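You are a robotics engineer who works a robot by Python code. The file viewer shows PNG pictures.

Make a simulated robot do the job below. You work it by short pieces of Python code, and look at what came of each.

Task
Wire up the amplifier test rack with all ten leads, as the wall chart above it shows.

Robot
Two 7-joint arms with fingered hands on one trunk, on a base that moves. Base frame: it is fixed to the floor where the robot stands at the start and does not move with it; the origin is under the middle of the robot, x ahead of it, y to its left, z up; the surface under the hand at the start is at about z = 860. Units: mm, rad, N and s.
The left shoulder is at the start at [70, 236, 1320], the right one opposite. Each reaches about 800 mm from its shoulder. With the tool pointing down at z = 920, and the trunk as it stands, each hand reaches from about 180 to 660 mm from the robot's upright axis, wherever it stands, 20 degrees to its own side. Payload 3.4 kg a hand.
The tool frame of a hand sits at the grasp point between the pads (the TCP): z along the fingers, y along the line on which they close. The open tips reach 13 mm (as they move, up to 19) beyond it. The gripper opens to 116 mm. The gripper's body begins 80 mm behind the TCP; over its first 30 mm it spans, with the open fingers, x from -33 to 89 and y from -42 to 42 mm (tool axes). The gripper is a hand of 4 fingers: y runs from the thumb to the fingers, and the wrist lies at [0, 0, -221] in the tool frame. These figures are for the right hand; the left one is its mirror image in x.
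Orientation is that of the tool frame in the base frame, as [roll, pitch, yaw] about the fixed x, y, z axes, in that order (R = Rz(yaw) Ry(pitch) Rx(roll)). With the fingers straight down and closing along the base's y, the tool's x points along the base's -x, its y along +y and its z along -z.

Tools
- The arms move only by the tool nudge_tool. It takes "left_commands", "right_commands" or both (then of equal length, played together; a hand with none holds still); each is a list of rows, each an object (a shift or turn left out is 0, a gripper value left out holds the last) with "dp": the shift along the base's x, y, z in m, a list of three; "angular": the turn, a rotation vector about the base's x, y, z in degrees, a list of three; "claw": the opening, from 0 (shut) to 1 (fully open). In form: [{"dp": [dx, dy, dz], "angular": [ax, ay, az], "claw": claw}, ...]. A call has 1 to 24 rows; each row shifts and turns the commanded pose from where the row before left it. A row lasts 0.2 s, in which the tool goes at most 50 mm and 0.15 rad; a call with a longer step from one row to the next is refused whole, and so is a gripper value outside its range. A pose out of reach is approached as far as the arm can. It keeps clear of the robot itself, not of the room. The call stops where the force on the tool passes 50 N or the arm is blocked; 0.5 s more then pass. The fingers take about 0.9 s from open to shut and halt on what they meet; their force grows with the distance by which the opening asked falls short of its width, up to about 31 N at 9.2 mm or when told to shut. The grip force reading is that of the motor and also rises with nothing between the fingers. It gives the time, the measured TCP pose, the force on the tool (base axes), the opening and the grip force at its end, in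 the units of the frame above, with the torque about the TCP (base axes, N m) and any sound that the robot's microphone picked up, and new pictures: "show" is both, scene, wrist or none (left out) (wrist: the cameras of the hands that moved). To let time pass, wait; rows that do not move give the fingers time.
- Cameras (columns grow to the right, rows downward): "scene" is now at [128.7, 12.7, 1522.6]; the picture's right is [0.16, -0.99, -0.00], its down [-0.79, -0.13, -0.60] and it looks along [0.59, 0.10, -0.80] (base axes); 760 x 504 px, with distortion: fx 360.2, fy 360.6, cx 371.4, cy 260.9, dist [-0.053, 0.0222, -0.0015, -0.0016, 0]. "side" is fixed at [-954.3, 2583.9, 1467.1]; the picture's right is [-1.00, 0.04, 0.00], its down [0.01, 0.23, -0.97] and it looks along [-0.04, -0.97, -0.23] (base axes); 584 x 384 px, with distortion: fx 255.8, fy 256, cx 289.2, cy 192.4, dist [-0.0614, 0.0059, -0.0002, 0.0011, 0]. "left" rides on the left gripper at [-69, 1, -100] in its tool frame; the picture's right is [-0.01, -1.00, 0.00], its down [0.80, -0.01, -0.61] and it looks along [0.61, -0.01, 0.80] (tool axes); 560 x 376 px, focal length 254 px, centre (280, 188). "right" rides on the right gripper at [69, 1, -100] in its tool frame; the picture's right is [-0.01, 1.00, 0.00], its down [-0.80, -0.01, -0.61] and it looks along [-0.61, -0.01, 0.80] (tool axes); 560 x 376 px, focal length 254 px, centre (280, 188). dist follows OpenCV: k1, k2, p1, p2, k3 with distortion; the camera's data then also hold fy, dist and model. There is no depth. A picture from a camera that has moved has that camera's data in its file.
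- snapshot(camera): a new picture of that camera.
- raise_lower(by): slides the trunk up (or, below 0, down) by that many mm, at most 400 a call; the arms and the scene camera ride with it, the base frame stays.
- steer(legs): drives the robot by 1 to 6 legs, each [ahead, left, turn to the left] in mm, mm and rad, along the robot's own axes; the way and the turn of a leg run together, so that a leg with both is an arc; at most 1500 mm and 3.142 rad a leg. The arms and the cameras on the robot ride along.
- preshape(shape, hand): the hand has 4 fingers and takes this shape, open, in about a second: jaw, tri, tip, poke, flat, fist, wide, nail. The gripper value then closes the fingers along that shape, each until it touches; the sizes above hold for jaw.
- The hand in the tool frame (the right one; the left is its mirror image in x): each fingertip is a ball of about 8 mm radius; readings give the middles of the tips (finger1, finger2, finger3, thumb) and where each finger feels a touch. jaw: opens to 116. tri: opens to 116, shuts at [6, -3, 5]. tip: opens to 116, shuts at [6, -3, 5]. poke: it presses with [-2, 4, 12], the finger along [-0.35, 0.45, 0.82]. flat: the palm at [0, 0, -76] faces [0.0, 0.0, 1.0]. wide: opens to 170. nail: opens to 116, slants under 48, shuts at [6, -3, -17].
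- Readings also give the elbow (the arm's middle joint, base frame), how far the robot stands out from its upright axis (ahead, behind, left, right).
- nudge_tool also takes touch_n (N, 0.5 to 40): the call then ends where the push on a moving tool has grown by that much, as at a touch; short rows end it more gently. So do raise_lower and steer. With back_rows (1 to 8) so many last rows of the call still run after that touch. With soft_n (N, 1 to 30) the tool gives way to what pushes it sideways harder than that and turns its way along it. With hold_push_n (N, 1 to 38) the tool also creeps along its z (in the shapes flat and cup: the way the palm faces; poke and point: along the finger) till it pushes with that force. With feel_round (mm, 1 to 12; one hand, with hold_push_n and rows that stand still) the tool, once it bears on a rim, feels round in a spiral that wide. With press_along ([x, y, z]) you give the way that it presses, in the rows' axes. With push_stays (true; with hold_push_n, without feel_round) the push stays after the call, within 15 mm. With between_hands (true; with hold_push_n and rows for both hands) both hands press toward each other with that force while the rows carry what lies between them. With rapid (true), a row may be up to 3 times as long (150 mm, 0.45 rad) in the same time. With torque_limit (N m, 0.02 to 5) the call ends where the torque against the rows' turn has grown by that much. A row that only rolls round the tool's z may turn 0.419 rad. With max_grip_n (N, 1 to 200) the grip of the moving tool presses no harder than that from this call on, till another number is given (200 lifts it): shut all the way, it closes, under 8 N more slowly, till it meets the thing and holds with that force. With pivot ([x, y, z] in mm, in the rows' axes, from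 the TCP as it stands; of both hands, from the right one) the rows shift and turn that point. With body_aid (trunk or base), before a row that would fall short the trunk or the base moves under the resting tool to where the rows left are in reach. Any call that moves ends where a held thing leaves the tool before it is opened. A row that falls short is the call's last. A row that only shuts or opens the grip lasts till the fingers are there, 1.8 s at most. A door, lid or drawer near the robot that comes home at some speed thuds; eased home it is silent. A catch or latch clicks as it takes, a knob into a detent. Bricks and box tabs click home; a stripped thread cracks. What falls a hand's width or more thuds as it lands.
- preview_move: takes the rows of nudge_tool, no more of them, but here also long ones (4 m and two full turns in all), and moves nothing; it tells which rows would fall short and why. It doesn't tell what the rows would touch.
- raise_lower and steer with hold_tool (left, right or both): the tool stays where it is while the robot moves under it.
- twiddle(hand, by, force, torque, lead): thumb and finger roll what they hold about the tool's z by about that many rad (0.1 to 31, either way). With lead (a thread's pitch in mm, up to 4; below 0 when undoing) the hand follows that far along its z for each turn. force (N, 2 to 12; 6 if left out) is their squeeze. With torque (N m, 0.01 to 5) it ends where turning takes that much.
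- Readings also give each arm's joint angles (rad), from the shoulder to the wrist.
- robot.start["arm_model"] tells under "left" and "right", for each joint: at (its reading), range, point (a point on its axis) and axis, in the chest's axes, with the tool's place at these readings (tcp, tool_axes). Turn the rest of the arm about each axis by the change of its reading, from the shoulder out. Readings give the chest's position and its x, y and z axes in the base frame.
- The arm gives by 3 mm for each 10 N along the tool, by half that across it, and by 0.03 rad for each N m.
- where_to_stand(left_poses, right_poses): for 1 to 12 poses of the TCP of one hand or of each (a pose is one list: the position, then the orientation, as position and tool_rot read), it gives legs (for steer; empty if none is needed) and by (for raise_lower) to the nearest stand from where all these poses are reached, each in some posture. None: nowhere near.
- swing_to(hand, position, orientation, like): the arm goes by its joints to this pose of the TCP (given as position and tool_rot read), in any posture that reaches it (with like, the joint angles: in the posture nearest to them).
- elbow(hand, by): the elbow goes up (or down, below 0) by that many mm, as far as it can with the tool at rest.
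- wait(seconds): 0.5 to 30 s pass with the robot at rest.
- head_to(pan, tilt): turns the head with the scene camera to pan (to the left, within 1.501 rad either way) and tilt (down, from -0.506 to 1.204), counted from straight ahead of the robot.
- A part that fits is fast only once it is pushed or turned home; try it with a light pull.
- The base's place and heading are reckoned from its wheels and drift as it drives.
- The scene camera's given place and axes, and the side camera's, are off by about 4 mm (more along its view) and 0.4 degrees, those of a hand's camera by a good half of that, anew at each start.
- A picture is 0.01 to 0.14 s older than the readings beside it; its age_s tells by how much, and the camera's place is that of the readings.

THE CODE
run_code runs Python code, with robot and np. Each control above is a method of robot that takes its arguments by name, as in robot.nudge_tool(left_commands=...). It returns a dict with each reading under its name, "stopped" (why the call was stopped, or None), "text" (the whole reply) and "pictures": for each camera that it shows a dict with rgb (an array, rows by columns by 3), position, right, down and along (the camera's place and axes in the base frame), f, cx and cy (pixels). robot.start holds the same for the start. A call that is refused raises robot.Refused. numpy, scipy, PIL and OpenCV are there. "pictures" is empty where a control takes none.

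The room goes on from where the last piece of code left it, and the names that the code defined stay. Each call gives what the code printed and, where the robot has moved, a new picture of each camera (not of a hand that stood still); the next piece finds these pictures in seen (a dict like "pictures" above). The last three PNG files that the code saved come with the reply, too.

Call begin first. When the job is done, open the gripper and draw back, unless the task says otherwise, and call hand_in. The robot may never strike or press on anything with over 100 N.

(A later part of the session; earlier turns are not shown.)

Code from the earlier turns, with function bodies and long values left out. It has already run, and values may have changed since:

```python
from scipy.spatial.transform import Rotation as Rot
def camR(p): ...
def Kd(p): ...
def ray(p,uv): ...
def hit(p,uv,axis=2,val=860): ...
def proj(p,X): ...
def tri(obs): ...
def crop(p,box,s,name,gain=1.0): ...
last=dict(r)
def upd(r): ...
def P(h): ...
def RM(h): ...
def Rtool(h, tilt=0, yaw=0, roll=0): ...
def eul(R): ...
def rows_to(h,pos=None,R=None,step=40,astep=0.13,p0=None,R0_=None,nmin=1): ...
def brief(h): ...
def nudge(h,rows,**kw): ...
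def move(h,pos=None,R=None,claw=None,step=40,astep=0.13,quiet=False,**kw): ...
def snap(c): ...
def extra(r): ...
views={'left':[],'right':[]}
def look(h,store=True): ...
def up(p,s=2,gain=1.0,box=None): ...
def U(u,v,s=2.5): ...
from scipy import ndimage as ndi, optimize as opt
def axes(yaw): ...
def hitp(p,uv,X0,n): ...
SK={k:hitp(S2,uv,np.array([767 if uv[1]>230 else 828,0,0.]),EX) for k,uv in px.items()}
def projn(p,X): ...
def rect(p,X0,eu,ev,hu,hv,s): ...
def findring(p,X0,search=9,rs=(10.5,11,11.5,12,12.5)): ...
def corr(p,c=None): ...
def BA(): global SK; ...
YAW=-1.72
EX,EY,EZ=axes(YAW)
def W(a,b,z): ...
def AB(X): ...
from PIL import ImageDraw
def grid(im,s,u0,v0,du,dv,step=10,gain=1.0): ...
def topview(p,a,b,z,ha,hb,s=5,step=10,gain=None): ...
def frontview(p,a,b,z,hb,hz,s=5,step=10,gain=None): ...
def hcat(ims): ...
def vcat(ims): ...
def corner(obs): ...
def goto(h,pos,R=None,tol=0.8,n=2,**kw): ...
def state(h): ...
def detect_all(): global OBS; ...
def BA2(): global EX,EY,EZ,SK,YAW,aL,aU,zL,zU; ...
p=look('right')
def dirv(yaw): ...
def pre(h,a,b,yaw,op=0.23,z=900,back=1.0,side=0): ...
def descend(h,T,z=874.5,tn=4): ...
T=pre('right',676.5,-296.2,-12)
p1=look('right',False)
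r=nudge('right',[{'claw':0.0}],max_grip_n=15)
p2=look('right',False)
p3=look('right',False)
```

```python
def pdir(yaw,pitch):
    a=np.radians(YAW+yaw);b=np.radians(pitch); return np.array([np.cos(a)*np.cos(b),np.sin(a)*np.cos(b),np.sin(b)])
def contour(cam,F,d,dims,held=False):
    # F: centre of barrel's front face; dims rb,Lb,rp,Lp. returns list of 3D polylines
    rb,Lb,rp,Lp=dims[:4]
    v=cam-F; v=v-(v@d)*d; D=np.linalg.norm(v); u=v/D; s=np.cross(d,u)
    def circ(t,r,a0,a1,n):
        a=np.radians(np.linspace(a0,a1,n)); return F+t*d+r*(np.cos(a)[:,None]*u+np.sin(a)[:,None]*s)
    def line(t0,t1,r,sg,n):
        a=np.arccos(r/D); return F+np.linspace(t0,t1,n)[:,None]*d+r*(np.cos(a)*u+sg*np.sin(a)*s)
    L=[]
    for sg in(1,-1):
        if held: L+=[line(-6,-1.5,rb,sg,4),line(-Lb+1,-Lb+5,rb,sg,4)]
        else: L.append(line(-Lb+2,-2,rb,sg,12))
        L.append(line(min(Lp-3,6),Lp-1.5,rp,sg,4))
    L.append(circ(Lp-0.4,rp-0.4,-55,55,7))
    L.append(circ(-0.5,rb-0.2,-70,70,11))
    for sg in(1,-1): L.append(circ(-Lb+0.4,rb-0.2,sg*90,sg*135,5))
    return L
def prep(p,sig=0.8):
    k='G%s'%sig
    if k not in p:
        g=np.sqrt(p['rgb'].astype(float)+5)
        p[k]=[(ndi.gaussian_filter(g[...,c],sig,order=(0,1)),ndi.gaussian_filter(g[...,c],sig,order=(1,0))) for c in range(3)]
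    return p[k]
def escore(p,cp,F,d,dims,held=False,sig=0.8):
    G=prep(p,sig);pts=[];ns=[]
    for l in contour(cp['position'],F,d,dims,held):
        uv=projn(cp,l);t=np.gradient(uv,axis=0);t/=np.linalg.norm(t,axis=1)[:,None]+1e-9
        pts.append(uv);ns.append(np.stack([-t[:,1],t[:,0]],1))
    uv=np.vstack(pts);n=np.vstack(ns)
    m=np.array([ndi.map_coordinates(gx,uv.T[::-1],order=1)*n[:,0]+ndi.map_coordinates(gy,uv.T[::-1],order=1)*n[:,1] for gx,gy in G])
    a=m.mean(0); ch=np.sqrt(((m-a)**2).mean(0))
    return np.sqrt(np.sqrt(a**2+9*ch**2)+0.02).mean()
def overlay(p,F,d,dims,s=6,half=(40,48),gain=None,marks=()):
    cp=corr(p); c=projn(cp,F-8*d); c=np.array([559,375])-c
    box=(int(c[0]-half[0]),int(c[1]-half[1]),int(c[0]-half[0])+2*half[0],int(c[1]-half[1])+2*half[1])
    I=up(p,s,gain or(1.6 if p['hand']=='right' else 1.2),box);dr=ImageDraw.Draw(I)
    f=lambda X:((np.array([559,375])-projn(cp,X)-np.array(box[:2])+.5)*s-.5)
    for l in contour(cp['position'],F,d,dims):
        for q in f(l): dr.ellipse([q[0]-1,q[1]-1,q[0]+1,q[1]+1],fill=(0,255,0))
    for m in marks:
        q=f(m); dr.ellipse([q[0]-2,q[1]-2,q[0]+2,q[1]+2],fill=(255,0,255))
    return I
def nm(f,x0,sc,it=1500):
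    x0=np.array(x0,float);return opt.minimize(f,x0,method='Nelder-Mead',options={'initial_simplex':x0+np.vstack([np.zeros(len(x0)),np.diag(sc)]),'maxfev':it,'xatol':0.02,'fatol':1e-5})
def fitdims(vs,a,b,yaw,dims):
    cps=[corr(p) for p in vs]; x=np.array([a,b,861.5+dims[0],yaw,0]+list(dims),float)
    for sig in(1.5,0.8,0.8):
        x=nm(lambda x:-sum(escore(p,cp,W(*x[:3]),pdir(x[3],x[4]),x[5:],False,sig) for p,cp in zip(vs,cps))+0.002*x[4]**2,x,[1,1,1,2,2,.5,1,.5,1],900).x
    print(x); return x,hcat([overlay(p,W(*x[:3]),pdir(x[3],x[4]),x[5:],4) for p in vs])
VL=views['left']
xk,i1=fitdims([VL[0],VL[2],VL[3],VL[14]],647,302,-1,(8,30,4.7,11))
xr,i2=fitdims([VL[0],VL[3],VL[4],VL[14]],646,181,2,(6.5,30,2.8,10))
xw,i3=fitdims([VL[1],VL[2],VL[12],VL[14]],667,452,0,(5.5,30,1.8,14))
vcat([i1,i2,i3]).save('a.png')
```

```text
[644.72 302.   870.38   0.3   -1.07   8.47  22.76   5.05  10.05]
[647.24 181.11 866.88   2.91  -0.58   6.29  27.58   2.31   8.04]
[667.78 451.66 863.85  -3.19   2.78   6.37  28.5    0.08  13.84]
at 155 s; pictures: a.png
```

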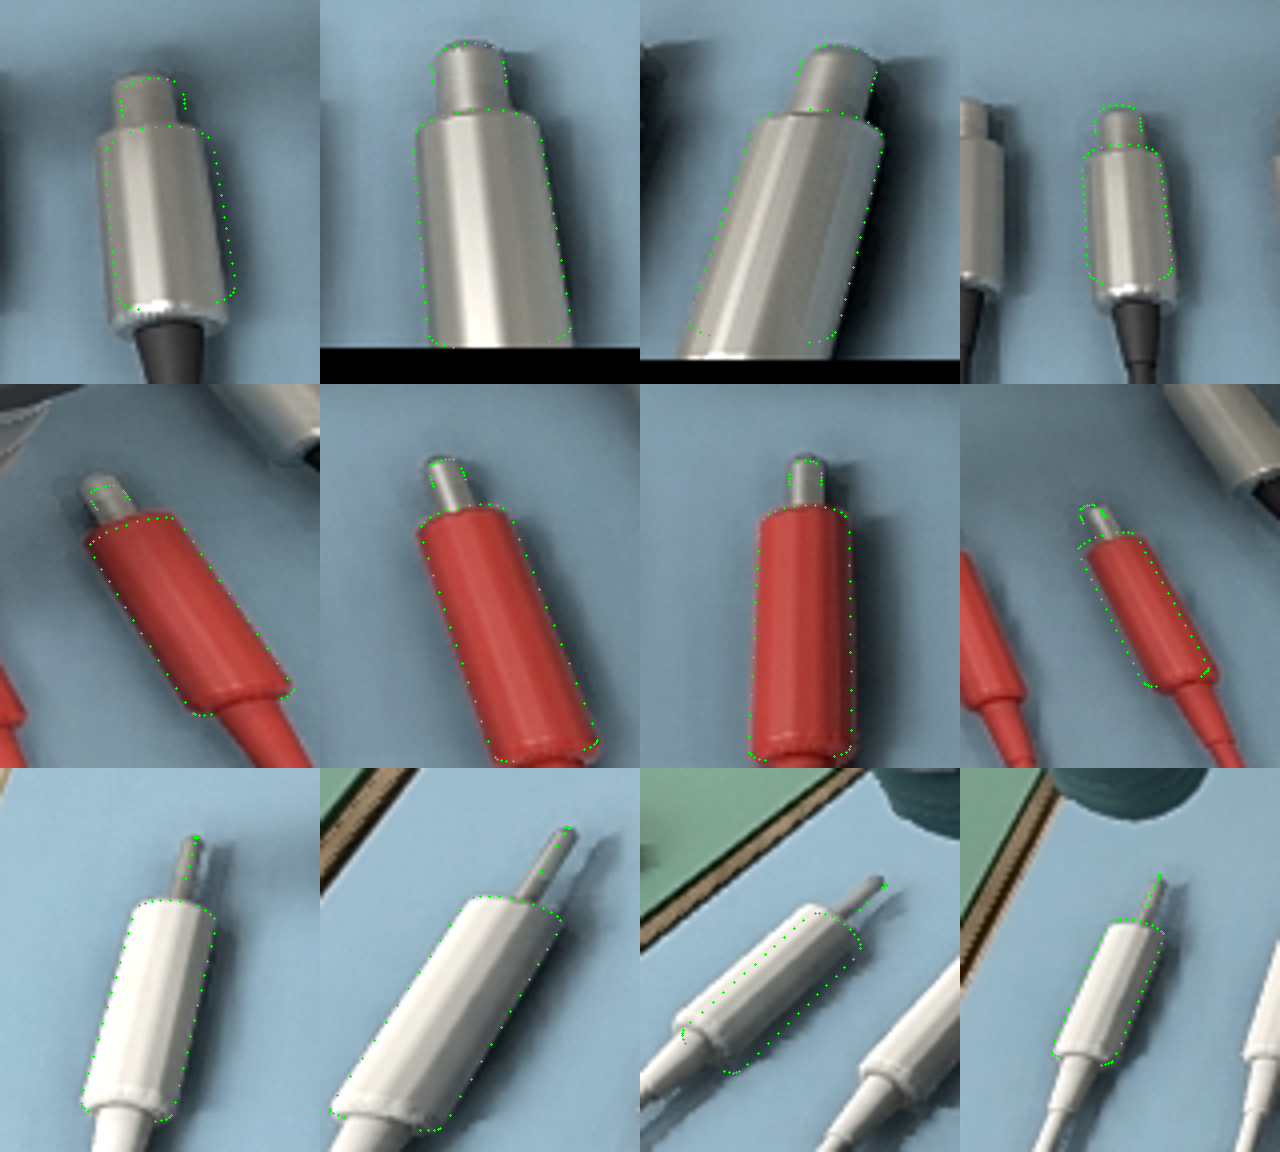

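```python
DIM={'k':(8.3,28.5,4.8,10.5),'r':(6.5,28.5,2.7,9.5),'w':(6.0,28.5,1.75,14),'y':(6.5,28.5,4.0,9)}
ZT=861.2
def fit_table(p,a,b,yaw,t,held=False,z=None,wide=2):
    cp=corr(p);dims=DIM[t];z=ZT+dims[0] if z is None else z;best=None
    for da in(-wide,0,wide):
        for db in(-wide/2,wide/2):
            x=np.array([a+da,b+db,yaw])
            for sig in(1.5,0.8):
                s=nm(lambda x:-escore(p,cp,W(x[0],x[1],z),pdir(x[2],0),dims,held,sig),x,[1,1,2],150);x=s.x
            if best is None or s.fun<best.fun: best=s
    x=best.x; return W(x[0],x[1],z),pdir(x[2],0),x[2],-best.fun
def tocam(p,F,d):
    cp=corr(p);R=camR(cp);return (F-cp['position'])@R,d@R
def fromcam(p,Fc,dc):
    cp=corr(p);R=camR(cp);return cp['position']+R@Fc,R@dc
def sock(p,k):
    f=findring(corr(p),SK[k],search=3,rs=(12.5,13,13.5)); return f
F0=p2['tcp']+32*dirv(-12);F,d,yw,sc=fit_table(p2,F0@EX,F0@EY,-12,'k',True)
print(AB(F),yw,sc,(F-p2['tcp'])@p2['Rt'])
HELD=tocam(p2,F,d)
F3,d3=fromcam(p3,*HELD);f=sock(p3,'DUMMY_IN');print(AB(F3+10.5*d3),AB(d3),AB(f['X']),f['r'],f['lo'])
hcat([overlay(p2,F,d,DIM['k']),overlay(p3,F3,d3,DIM['k'],marks=[f['X']])]).save('a.png')
```

```text
[ 690.46 -300.37  869.5 ] -15.689386772850742 0.8249750590135958 [-35.29   0.26   5.83]
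[ 725.15 -294.    900.12] [ 1.   -0.07 -0.01] [ 766.8  -294.45  895.88] 13.112162766792379 0.15390204548979378
at 155 s; pictures: a.png
```

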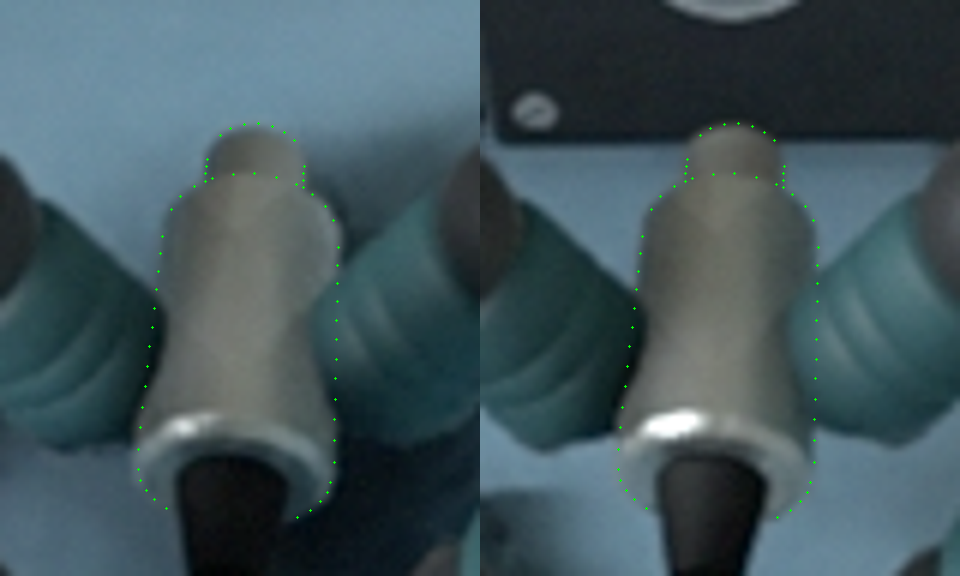

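```python
def refit_held(p,held,t):
    # free: lateral, along, yaw ; height in tool kept
    cp=corr(p);F,d=fromcam(p,*held);dims=DIM[t];Rt=p['Rt'];zt=Rt[:,2];s=np.cross(zt,d);s/=np.linalg.norm(s)
    def mk(x): return F+x[0]*d+x[1]*s,Rot.from_rotvec(-zt*np.radians(x[2])).apply(d)
    s0=escore(p,cp,F,d,dims,True)
    r=nm(lambda x:-escore(p,cp,*mk(x),dims,True),[0,0,0],[.7,.5,1.5],200)
    print('  refit',r.x,round(s0,3),round(-r.fun,3)); return tocam(p,*mk(r.x))
def relmove(h,dp,w=np.zeros(3),step=15,**kw):
    n=int(max(1,np.ceil(np.linalg.norm(dp)/step),np.ceil(np.linalg.norm(w)/0.1)))
    return nudge(h,[{'dp':(np.array(dp)/n/1000).tolist(),'angular':np.degrees(np.array(w)/n).tolist()}]*n,**kw)
def align(h,k,t,gap,turn=True,refit=True,step=15):
    global HELD
    p=look(h,False)
    if refit: HELD=refit_held(p,HELD,t)
    F,d=fromcam(p,*HELD);tip=F+DIM[t][3]*d;f=sock(p,k)
    ok=f is not None and f['lo']>0.012 and 12<f['r']<14.2
    S=f['X'] if ok else SK[k]
    w=np.zeros(3)
    if turn:
        c=np.cross(d,EX);w=c/np.linalg.norm(c)*np.arcsin(np.linalg.norm(c))
    tip2=p['tcp']+Rot.from_rotvec(w).apply(tip-p['tcp'])
    dp=S-gap*EX-tip2
    print('  align: tip-sock',AB(tip-S),'sock-SK',AB(S-SK[k]),'ring',ok,'turn',np.degrees(w))
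    relmove(h,dp,w,step); return p,F,d,S
def extra(r):
    ks=list(robot.start.keys())+['left_mean force','right_mean force']+([] if SHOWT else ['left_touch','right_touch'])
    out=[l for l in r['text'].split('\n') if not any(l.startswith(k+':') for k in ks if k!='stopped') and 'joints allow' not in l]
    if out: print('  >>',' | '.join(out))
SHOWT=False
h='right'
a1=align(h,'DUMMY_IN','k',24); a2=align(h,'DUMMY_IN','k',4); state(h)
p4=look(h,False)
r=nudge(h,[{'dp':(EX*0.001).tolist()}]*8,touch_n=3); state(h)
p5=look(h,False); state(h)
hcat([overlay(q,*fromcam(q,*HELD),DIM['k'],5,marks=[a2[3]]) for q in(a2[0],p4,p5)]).save('a.png')
F,d=fromcam(p5,*HELD);print(AB(F+10.5*d-a2[3]))
```

```text
refit [ 0.   -0.17 -0.02] 0.792 0.803
  align: tip-sock [-41.64   0.61   4.22] sock-SK [ 0.   -1.25 -0.9 ] ring True turn [-0.01 -0.33  3.9 ]
  refit [ 0.14 -0.28  0.69] 0.768 0.781
  align: tip-sock [-23.06   0.32  -0.29] sock-SK [ 0.   -0.98  0.91] ring True turn [ 0.01  0.26 -0.7 ]
right ab [ 718.18 -297.99  901.6 ] rotErr [0.09 0.11 3.15] F [-0.6  0.8 -1.1] w 0.2 g 15.2 elb [414.2, -257.3, 1190.0] 
  >> stopped in row 8 (right hand): the force on the tool changed by as much as was asked; the commanded pose now lies on the row's line, as far along as the tool got
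right ab [ 724.67 -297.3   902.8 ] rotErr [0.03 0.11 3.15] F [-3.2  1.1 -0.2] w 0.2 g 14.9 elb [427.7, -242.8, 1205.1] stopped in row 8 (right hand): the force on the tool changed by as much as was asked; the commanded pose now lies on the row's line, as far along as the tool got
right ab [ 724.67 -297.3   902.8 ] rotErr [0.03 0.11 3.15] F [-2.9  1.3  0.4] w 0.2 g 14.9 elb [427.7, -242.8, 1205.1] 
[ 3.46  0.08 -1.87]
at 164 s; pictures: scene, right, side, a.png
```

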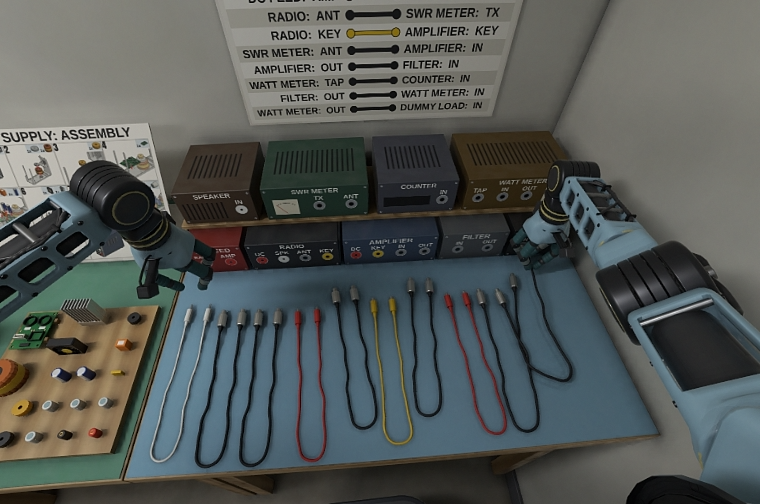

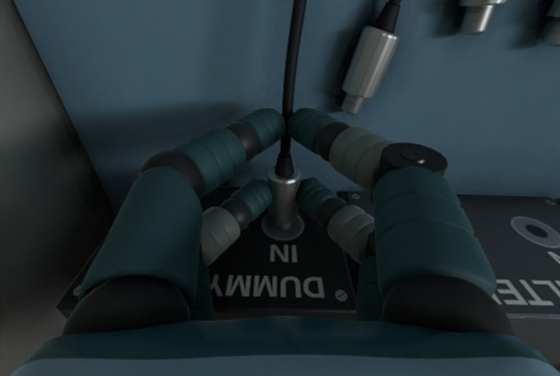

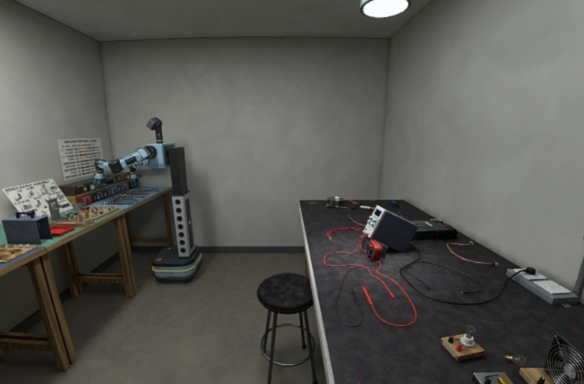

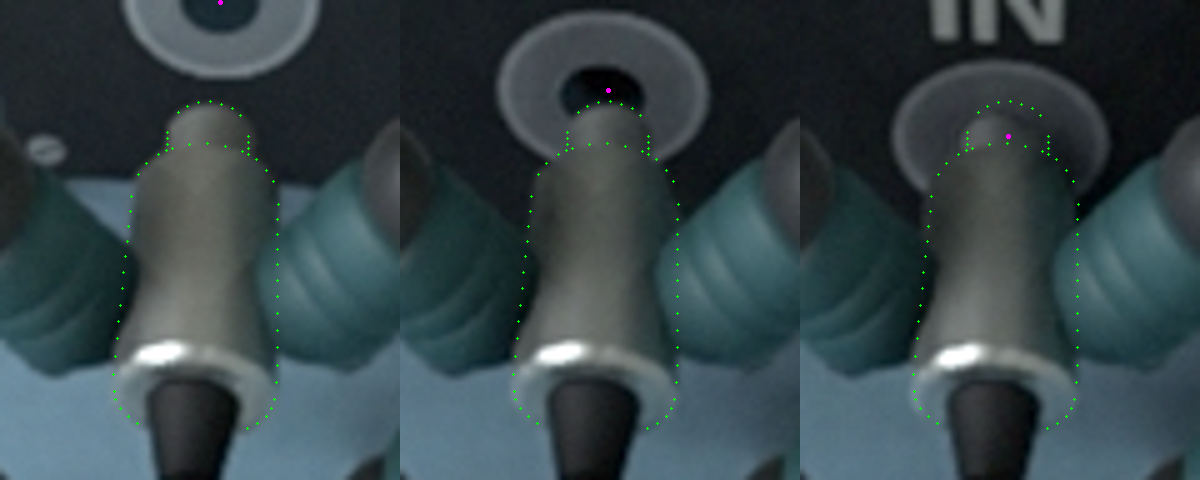

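```python
for i in range(8):
    r=nudge(h,[{'dp':(EX*0.0015).tolist()},{},{}],touch_n=12)
    Fm=np.array(r.get(h+'_mean force',r[h+'_wrist_force']))
    print(i,AB(P(h)),AB(Fm),r[h+'_torque'])
    if -Fm@EX>14 or r['stopped']: break
p6=look(h,False)
hcat([overlay(q,*fromcam(q,*HELD),DIM['k'],6,marks=[a2[3]]) for q in(p5,p6)]).save('a.png')
F,d=fromcam(p6,*HELD);print(AB(F+10.5*d-a2[3]))
```

```text
0 [ 724.67 -297.3   902.8 ] [-2.33  1.8   0.05] [0.01, 0.01, 0.08]
1 [ 726.46 -297.14  901.4 ] [-3.94  0.78  0.59] [0.02, 0.01, 0.01]
2 [ 726.73 -296.14  900.4 ] [-4.84 -0.08  0.46] [0.02, 0.01, 0.03]
3 [ 728.03 -296.    904.4 ] [-5.72  0.23  0.31] [0.01, 0.03, -0.03]
  >> right hand out of reach, approached as far as the arm can: row 1 (row 1: the arm is stretched; short by 3.0 mm and 0.0 rad)
4 [ 728.03 -296.    904.4 ] [-5.87 -1.27 -0.3 ] [0.0, 0.02, 0.04]
5 [ 726.36 -296.95  902.5 ] [-5.92  0.09  0.24] [-0.02, 0.02, 0.02]
6 [ 726.45 -296.84  902.3 ] [-5.48 -0.29 -0.73] [0.0, 0.06, 0.03]
7 [ 726.56 -296.94  902.4 ] [-5.66 -0.08 -0.37] [-0.03, 0.05, 0.02]
[ 5.08  0.15 -1.17]
at 170 s; pictures: scene, right, side, a.png
```

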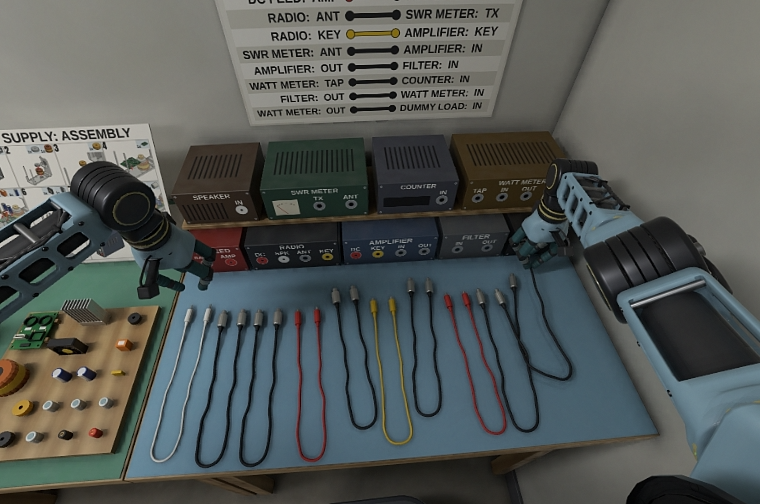

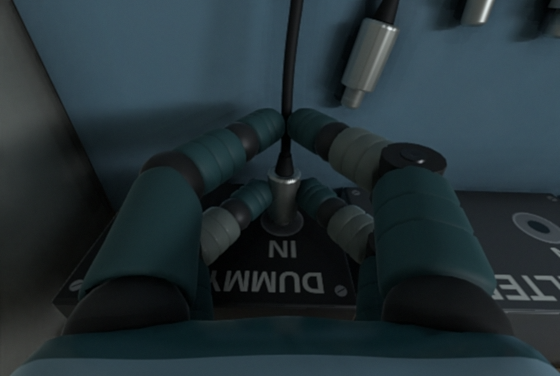

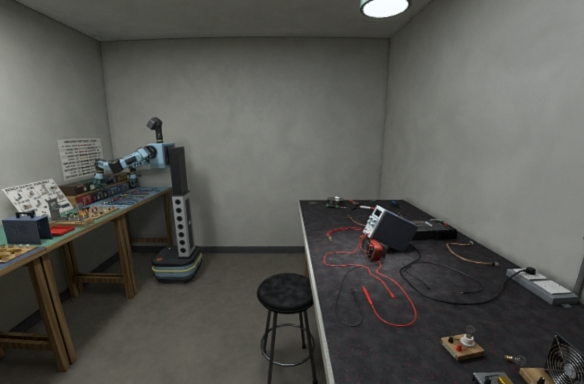

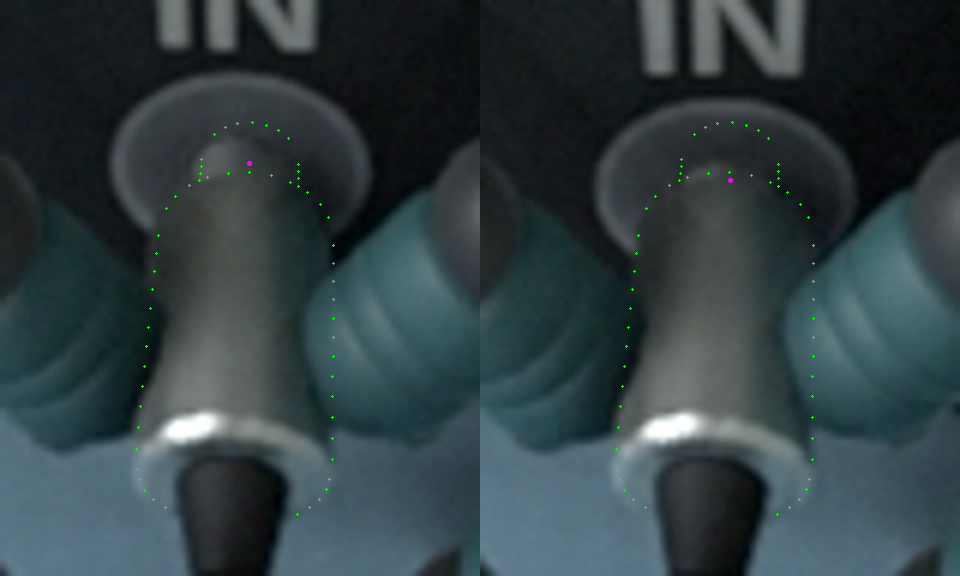

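```python
for i in range(3):
    r=nudge(h,[{'dp':(-EX*0.003).tolist()},{},{}]); print(AB(P(h)),AB(np.array(r[h+'_mean force'])))
nudge(h,[{'dp':(-EX*0.012).tolist()}]*2); state(h)
r=upd(robot.steer(legs=[[85,10,0]],hold_tool='both')); extra(r); state('right'); state('left'); print(last['robot x, y, heading'],last['stands out'])
p=look(h,False);f=sock(p,'DUMMY_IN');print(AB(f['X']-SK['DUMMY_IN']))
p=look('left',False)
for k in('FEED_AMP','RADIO_DC','SPK_IN'):
    f=findring(corr(p),SK[k],search=6,rs=(12.5,13,13.5));print(k,AB(f['X']-SK[k]),f['lo'],f['r'])
```

```text
[ 726.55 -296.74  902.8 ] [-3.76 -0.03 -0.21]
[ 727.92 -295.7   903.2 ] [ 2.66 -0.79 -0.03]
[ 721.73 -295.98  903.4 ] [-0.08 -0.09 -0.33]
right ab [ 696.94 -296.81  903.9 ] rotErr [-0.26  0.17  2.98] F [ 0.5  0.6 -0.5] w 0.2 g 15.0 elb [384.4, -277.8, 1170.2] 
right ab [ 695.33 -296.36  903.6 ] rotErr [-0.15  0.17  2.98] F [-0.4  0.2 -0.6] w 0.2 g 14.7 elb [381.2, -329.4, 1150.0] 
left ab [ 638.14  378.25 1021.5 ] rotErr [-0.31 -9.85  0.19] F [-0.8  0.  -0.1] w 23.8 g 0.0 elb [392.2, 579.8, 1241.8] 
[212.8, 106.1, 0.002] [512.0, 263.0, 547.0, 504.0]
[-0.   -2.12 -0.74]
FEED_AMP [-0.   -0.47 -1.55] 0.11001295018782214 13.221414544484341
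RADIO_DC [-0.   -0.71 -1.3 ] -0.00020202624894180094 13.149778832776633
SPK_IN [-0.   -0.71 -0.54] 0.14825533203230581 12.967665829392628
at 178 s; pictures: scene, right, side
```

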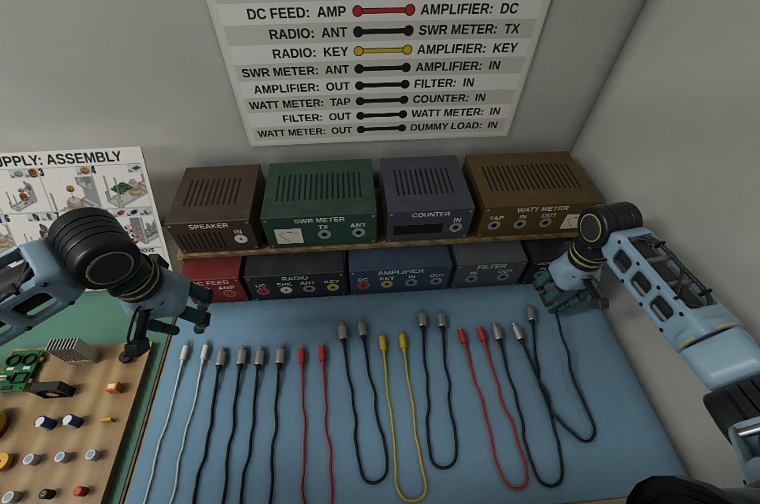

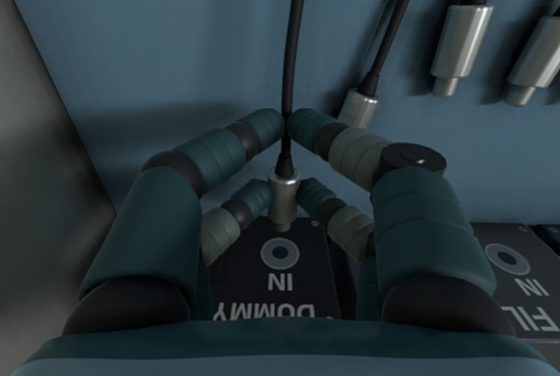

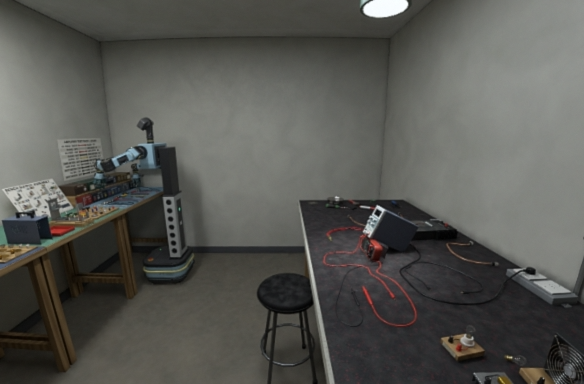

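```python
a1=align(h,'DUMMY_IN','k',20); a2=align(h,'DUMMY_IN','k',3,turn=False); state(h)
for i in range(14):
    r=nudge(h,[{'dp':(EX*0.0015).tolist()},{},{}])
    Fm=np.array(r.get(h+'_mean force',r[h+'_wrist_force']))
    print(i,AB(P(h)),AB(Fm),r[h+'_torque'])
    if -Fm@EX>14 or r['stopped']: break
p6=look(h,False)
hcat([overlay(q,*fromcam(q,*HELD),DIM['k'],6,marks=[a2[3]]) for q in(a2[0],p6)]).save('a.png')
F,d=fromcam(p6,*HELD);print(AB(F+10.5*d-a2[3]))
```

```text
refit [-0.04 -0.47  1.1 ] 0.757 0.788
  align: tip-sock [-25.46   0.35   1.55] sock-SK [-0.   -2.12 -0.71] ring True turn [-0.   -0.03 -1.31]
  refit [-0.01  0.   -0.01] 0.75 0.75
  align: tip-sock [-19.38   0.2   -0.82] sock-SK [ 0.   -0.83 -1.17] ring True turn [0. 0. 0.]
right ab [ 717.33 -296.11  904.  ] rotErr [0.03 0.29 2.01] F [-0.2  0.5 -0.5] w 0.2 g 15.3 elb [403.1, -313.7, 1149.2] 
0 [ 718.53 -296.28  902.7 ] [ 0.03  0.   -0.86] [-0.01, -0.03, -0.04]
1 [ 720.26 -293.72  902.8 ] [-0.36  0.16 -0.39] [-0.03, 0.02, -0.05]
2 [ 722.64 -296.56  902.8 ] [-0.13 -0.05 -0.75] [-0.02, 0.03, -0.01]
3 [ 723.2  -295.14  903.4 ] [-2.48 -0.35  0.19] [0.02, 0.0, -0.04]
4 [ 723.7  -294.92  901.9 ] [-2.7   0.32 -0.4 ] [0.02, 0.02, 0.01]
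5 [ 725.82 -295.76  902.8 ] [-4.53  0.16 -0.01] [0.0, 0.04, -0.01]
6 [ 726.21 -295.55  900.9 ] [-4.83 -0.76  0.46] [-0.03, 0.02, -0.07]
7 [ 727.71 -295.51  902.7 ] [-7.08 -0.48  0.22] [-0.02, 0.04, 0.01]
8 [ 728.63 -295.98  903.5 ] [-9.7   0.08  0.18] [0.02, 0.08, 0.03]
9 [ 729.4  -295.16  903.2 ] [-10.81   0.32   0.18] [0.0, 0.02, 0.04]
  >> heard: snap
10 [ 732.62 -295.46  902.6 ] [-9.76  0.13  0.87] [0.03, 0.04, 0.02]
11 [ 732.8  -295.06  903.6 ] [-8.79  0.62  0.59] [0.04, 0.02, 0.0]
12 [ 733.1  -295.05  903.7 ] [-12.81   0.34   1.71] [0.04, 0.02, 0.02]
13 [ 733.6  -295.03  902.3 ] [-15.06  -0.32   0.99] [0.03, 0.07, 0.03]
[12.93 -0.44  1.65]
at 192 s; pictures: scene, right, side, a.png
```

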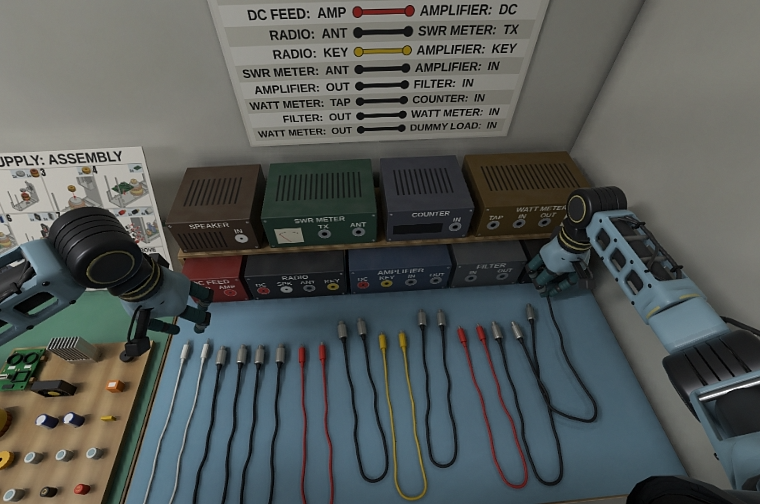

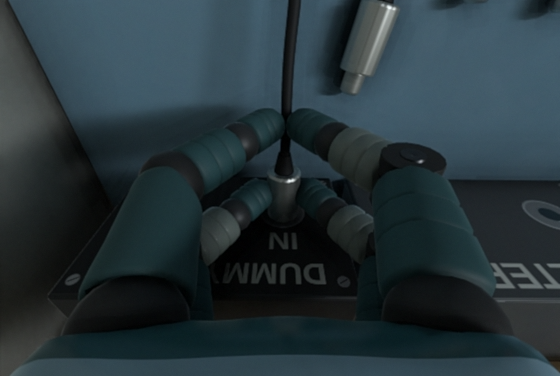

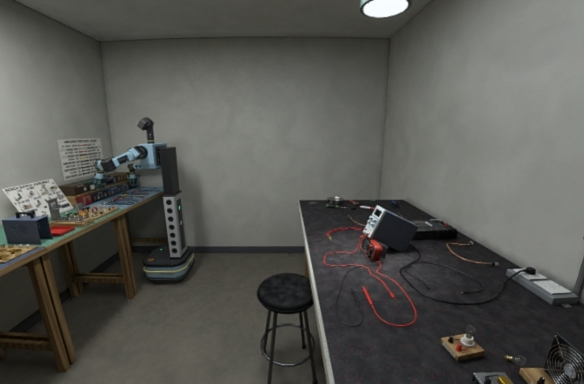

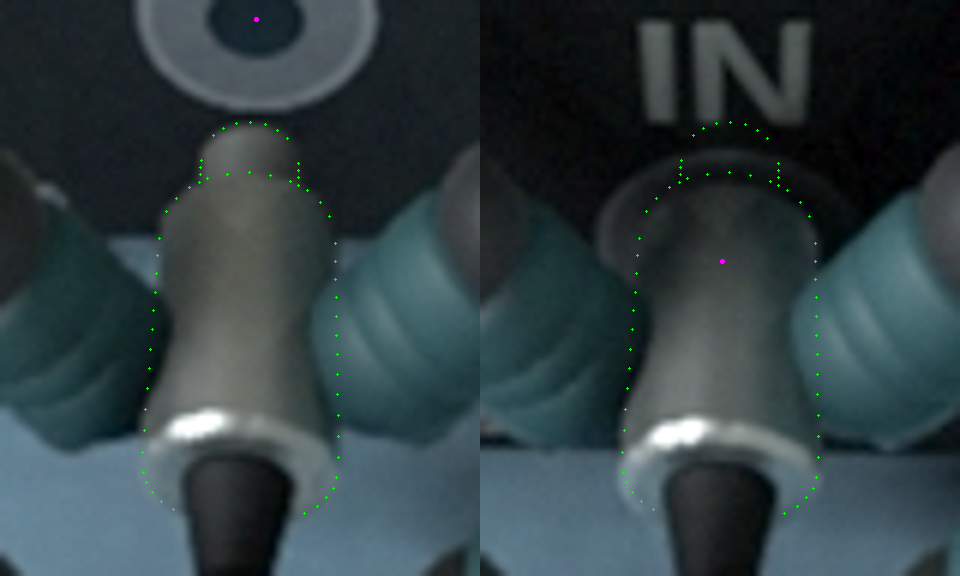

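```python
def force(r,h): return AB(np.array(r.get(h+'_mean force',r[h+'_wrist_force'])))
for i in range(7):
    r=nudge(h,[{'dp':(-EX*0.0015).tolist()},{},{}]); Fm=force(r,h); print(i,AB(P(h)),Fm)
    if Fm[0]>3: break
r=nudge(h,[{'dp':(EX*0.0015).tolist()}]*3+[{},{}]); print(AB(P(h)),force(r,h))
r=nudge(h,[{'claw':0.24},{},{}]); print(AB(P(h)),force(r,h))
p7=look(h,False)
relmove(h,-6*EX); relmove(h,40*EZ-10*EX); relmove(h,-25*EX+10*EZ);state(h)
p8=look(h,False)
hcat([up(q,4,1.7,(190,100,370,300)) for q in(p7,p8)]).save('a.png')
```

```text
0 [ 733.5  -294.94  902.2 ] [-13.99  -0.97   1.96]
1 [ 733.3  -294.94  902.3 ] [-11.34  -1.14   0.2 ]
2 [ 733.1  -294.95  902.4 ] [-8.2  -1.03 -0.38]
3 [ 732.12 -295.58  902.9 ] [-4.11 -1.85  0.12]
4 [ 732.02 -295.58  902.9 ] [-1.34 -1.12 -0.14]
5 [ 731.72 -295.59  902.6 ] [ 2.06 -0.75  1.12]
6 [ 732.32 -295.57  902.7 ] [ 6.02 -0.17 -0.54]
[ 732.72 -295.56  902.4 ] [-0.81 -0.96  1.73]
[ 733.43 -296.04  901.7 ] [-1.37 -0.18  0.34]
right ab [ 691.81 -295.76  952.6 ] rotErr [-0.09  0.06  1.48] F [ 0.1 -0.8  1. ] w 29.0 g 0.2 elb [376.4, -337.0, 1166.2]
at 203 s; pictures: scene, right, side, a.png
```

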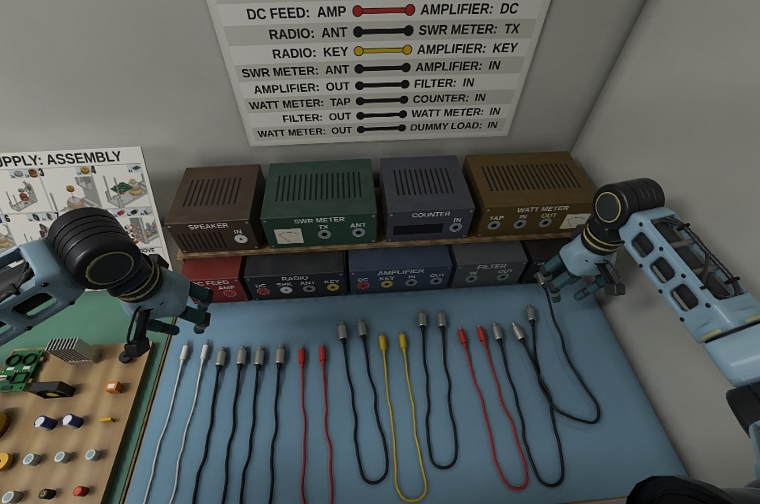

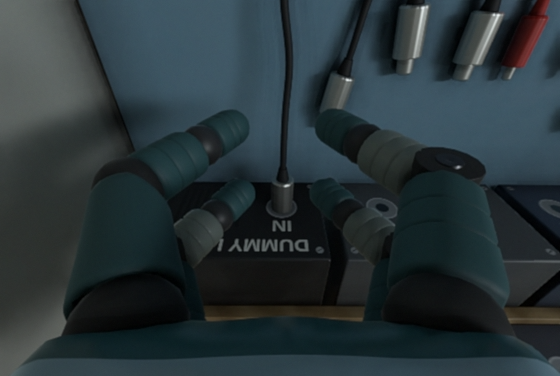

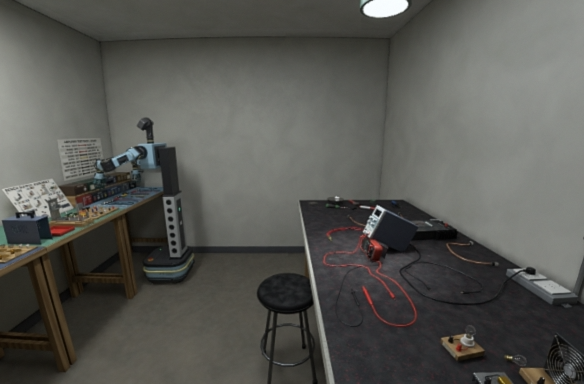

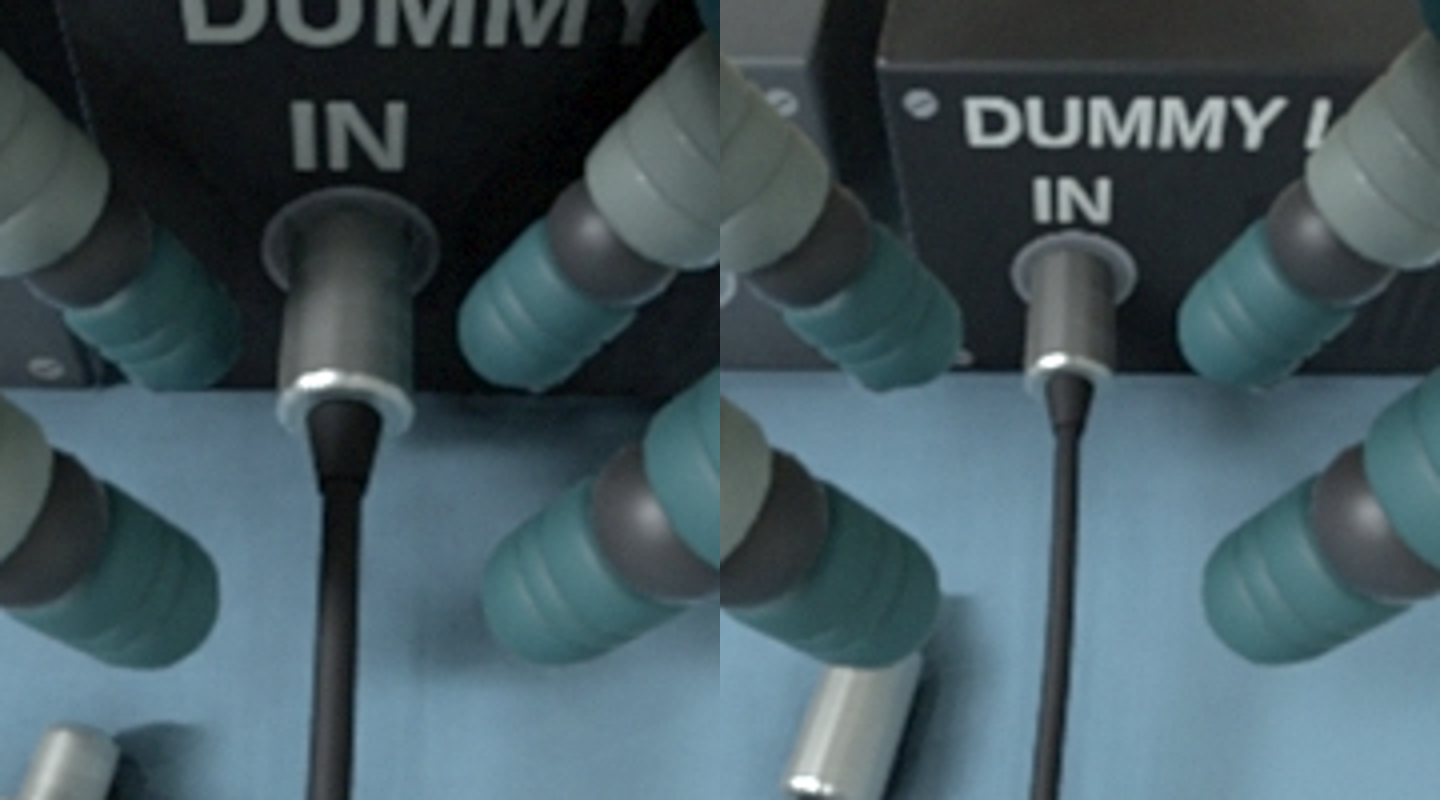

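```python
def above(h,a,b,yaw=0,op=0.6,z=922):
    d=dirv(yaw)
    goto(h,W(a,b,z)-22*d,Rtool(h,0,YAW+yaw),claw=op,n=1); state(h)
    return look(h,False)
def locate(p,a,b,yaw,t):
    # a,b: guess of barrel middle
    F0=W(a,b,0)+14*dirv(yaw)
    F,d,yw,sc=fit_table(p,F0@EX,F0@EY,yaw,t,wide=3)
    M=AB(F-14.2*d); print('plug mid',M,'yaw',round(yw,1),'score',round(sc,2))
    return M,yw,overlay(p,F,d,DIM[t],4,half=(50,70))
def grasp(h,M,yw,t,op=0.23,side=0,back=1.0,z=874.6,grip=15):
    global HELD,GP
    T=pre(h,M[0],M[1],yw,op,900,back,side)
    r=descend(h,T,z)
    g1=look(h,False)
    if r['stopped'] and P(h)[2]>876.5:
        print('BLOCKED'); up(g1,3,1.5,(130,100,430,376)).save('a.png'); return False
    r=nudge(h,[{'claw':0.0}],max_grip_n=grip); print(r.get(h+'_touch'),last[h+'_fingertips'])
    g2=look(h,False); state(h)
    F0=g2['tcp']+(33+back)*dirv(yw);F,d,y2,sc=fit_table(g2,F0@EX,F0@EY,yw,t,True)
    print('in tool',(F-g2['tcp'])@g2['Rt'],'yaw in hand',round(y2-yw,1),'score',round(sc,2))
    HELD=tocam(g2,F,d)
    nudge(h,[{'dp':[0,0,0.008]}]*4); g3=look(h,False); GP=(g1,g2,g3)
    hcat([up(g1,2,1.5,(150,130,410,370)),overlay(g2,F,d,DIM[t],5),overlay(g3,*fromcam(g3,*HELD),DIM[t],5)]).save('a.png')
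    return True
p=above(h,687,-256,-12,z=930)
M,yw,I=locate(p,687,-256,-12,'k')
hcat([I,topview(p,660,-250,868,60,70,5)]).save('a.png')
```

```text
right ab [ 666.26 -250.4   930.2 ] rotErr [  0.33   0.01 -12.04] F [-0.7 -0.1  0.1] w 68.6 g 0.0 elb [357.5, -329.9, 1145.8] 
plug mid [ 684.36 -256.79  869.5 ] yaw -11.2 score 0.79
at 206 s; pictures: scene, right, side, a.png
```

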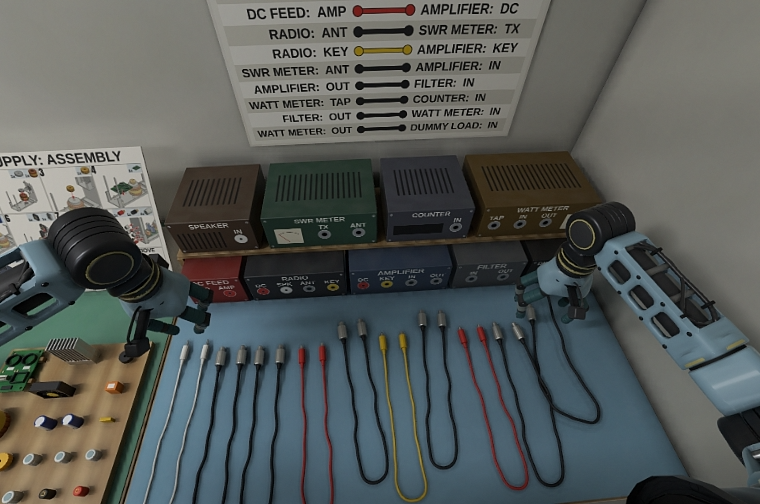

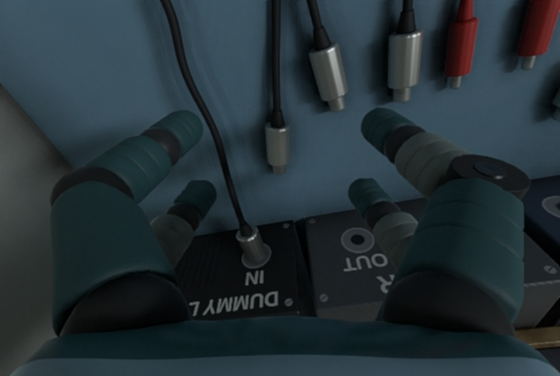

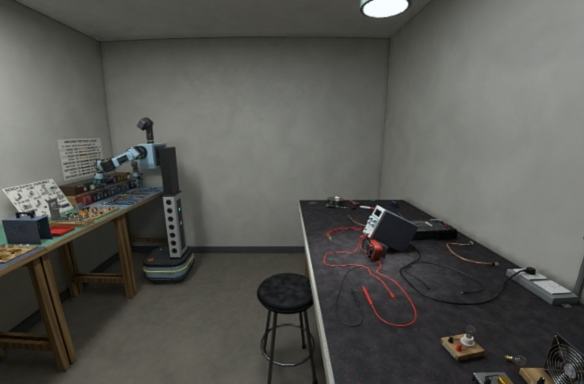

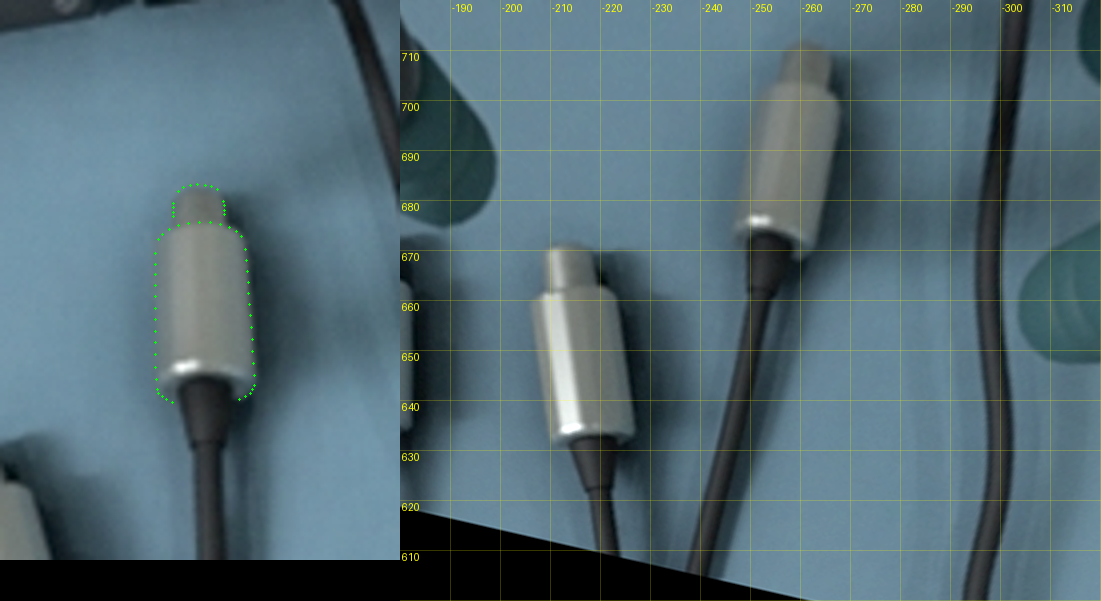

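```python
ok=grasp(h,M,-4,'k',op=0.2)
```

```text
right ab [ 664.03 -256.16  874.8 ] rotErr [-0.03  0.   -4.13] F [-0.6 -0.6  3. ] w 23.0 g 0.1 elb [356.2, -324.2, 1136.2] 
[None, None, [-18.4, -8.3, 4.8], [18.0, -10.8, 15.5]] [[19.4, 9.6, 5.3], [-19.7, 15.4, 5.5], [-19.5, -15.2, 5.3], [18.4, -10.0, 5.5]]
right ab [ 664.75 -256.74  875.4 ] rotErr [-0.25  0.25 -4.36] F [-0.1 -2.6  6.4] w 0.7 g 15.2 elb [357.5, -323.7, 1136.2] 
in tool [-33.77   1.23   5.76] yaw in hand 0.4 score 0.8
at 214 s; pictures: scene, right, side, a.png
```

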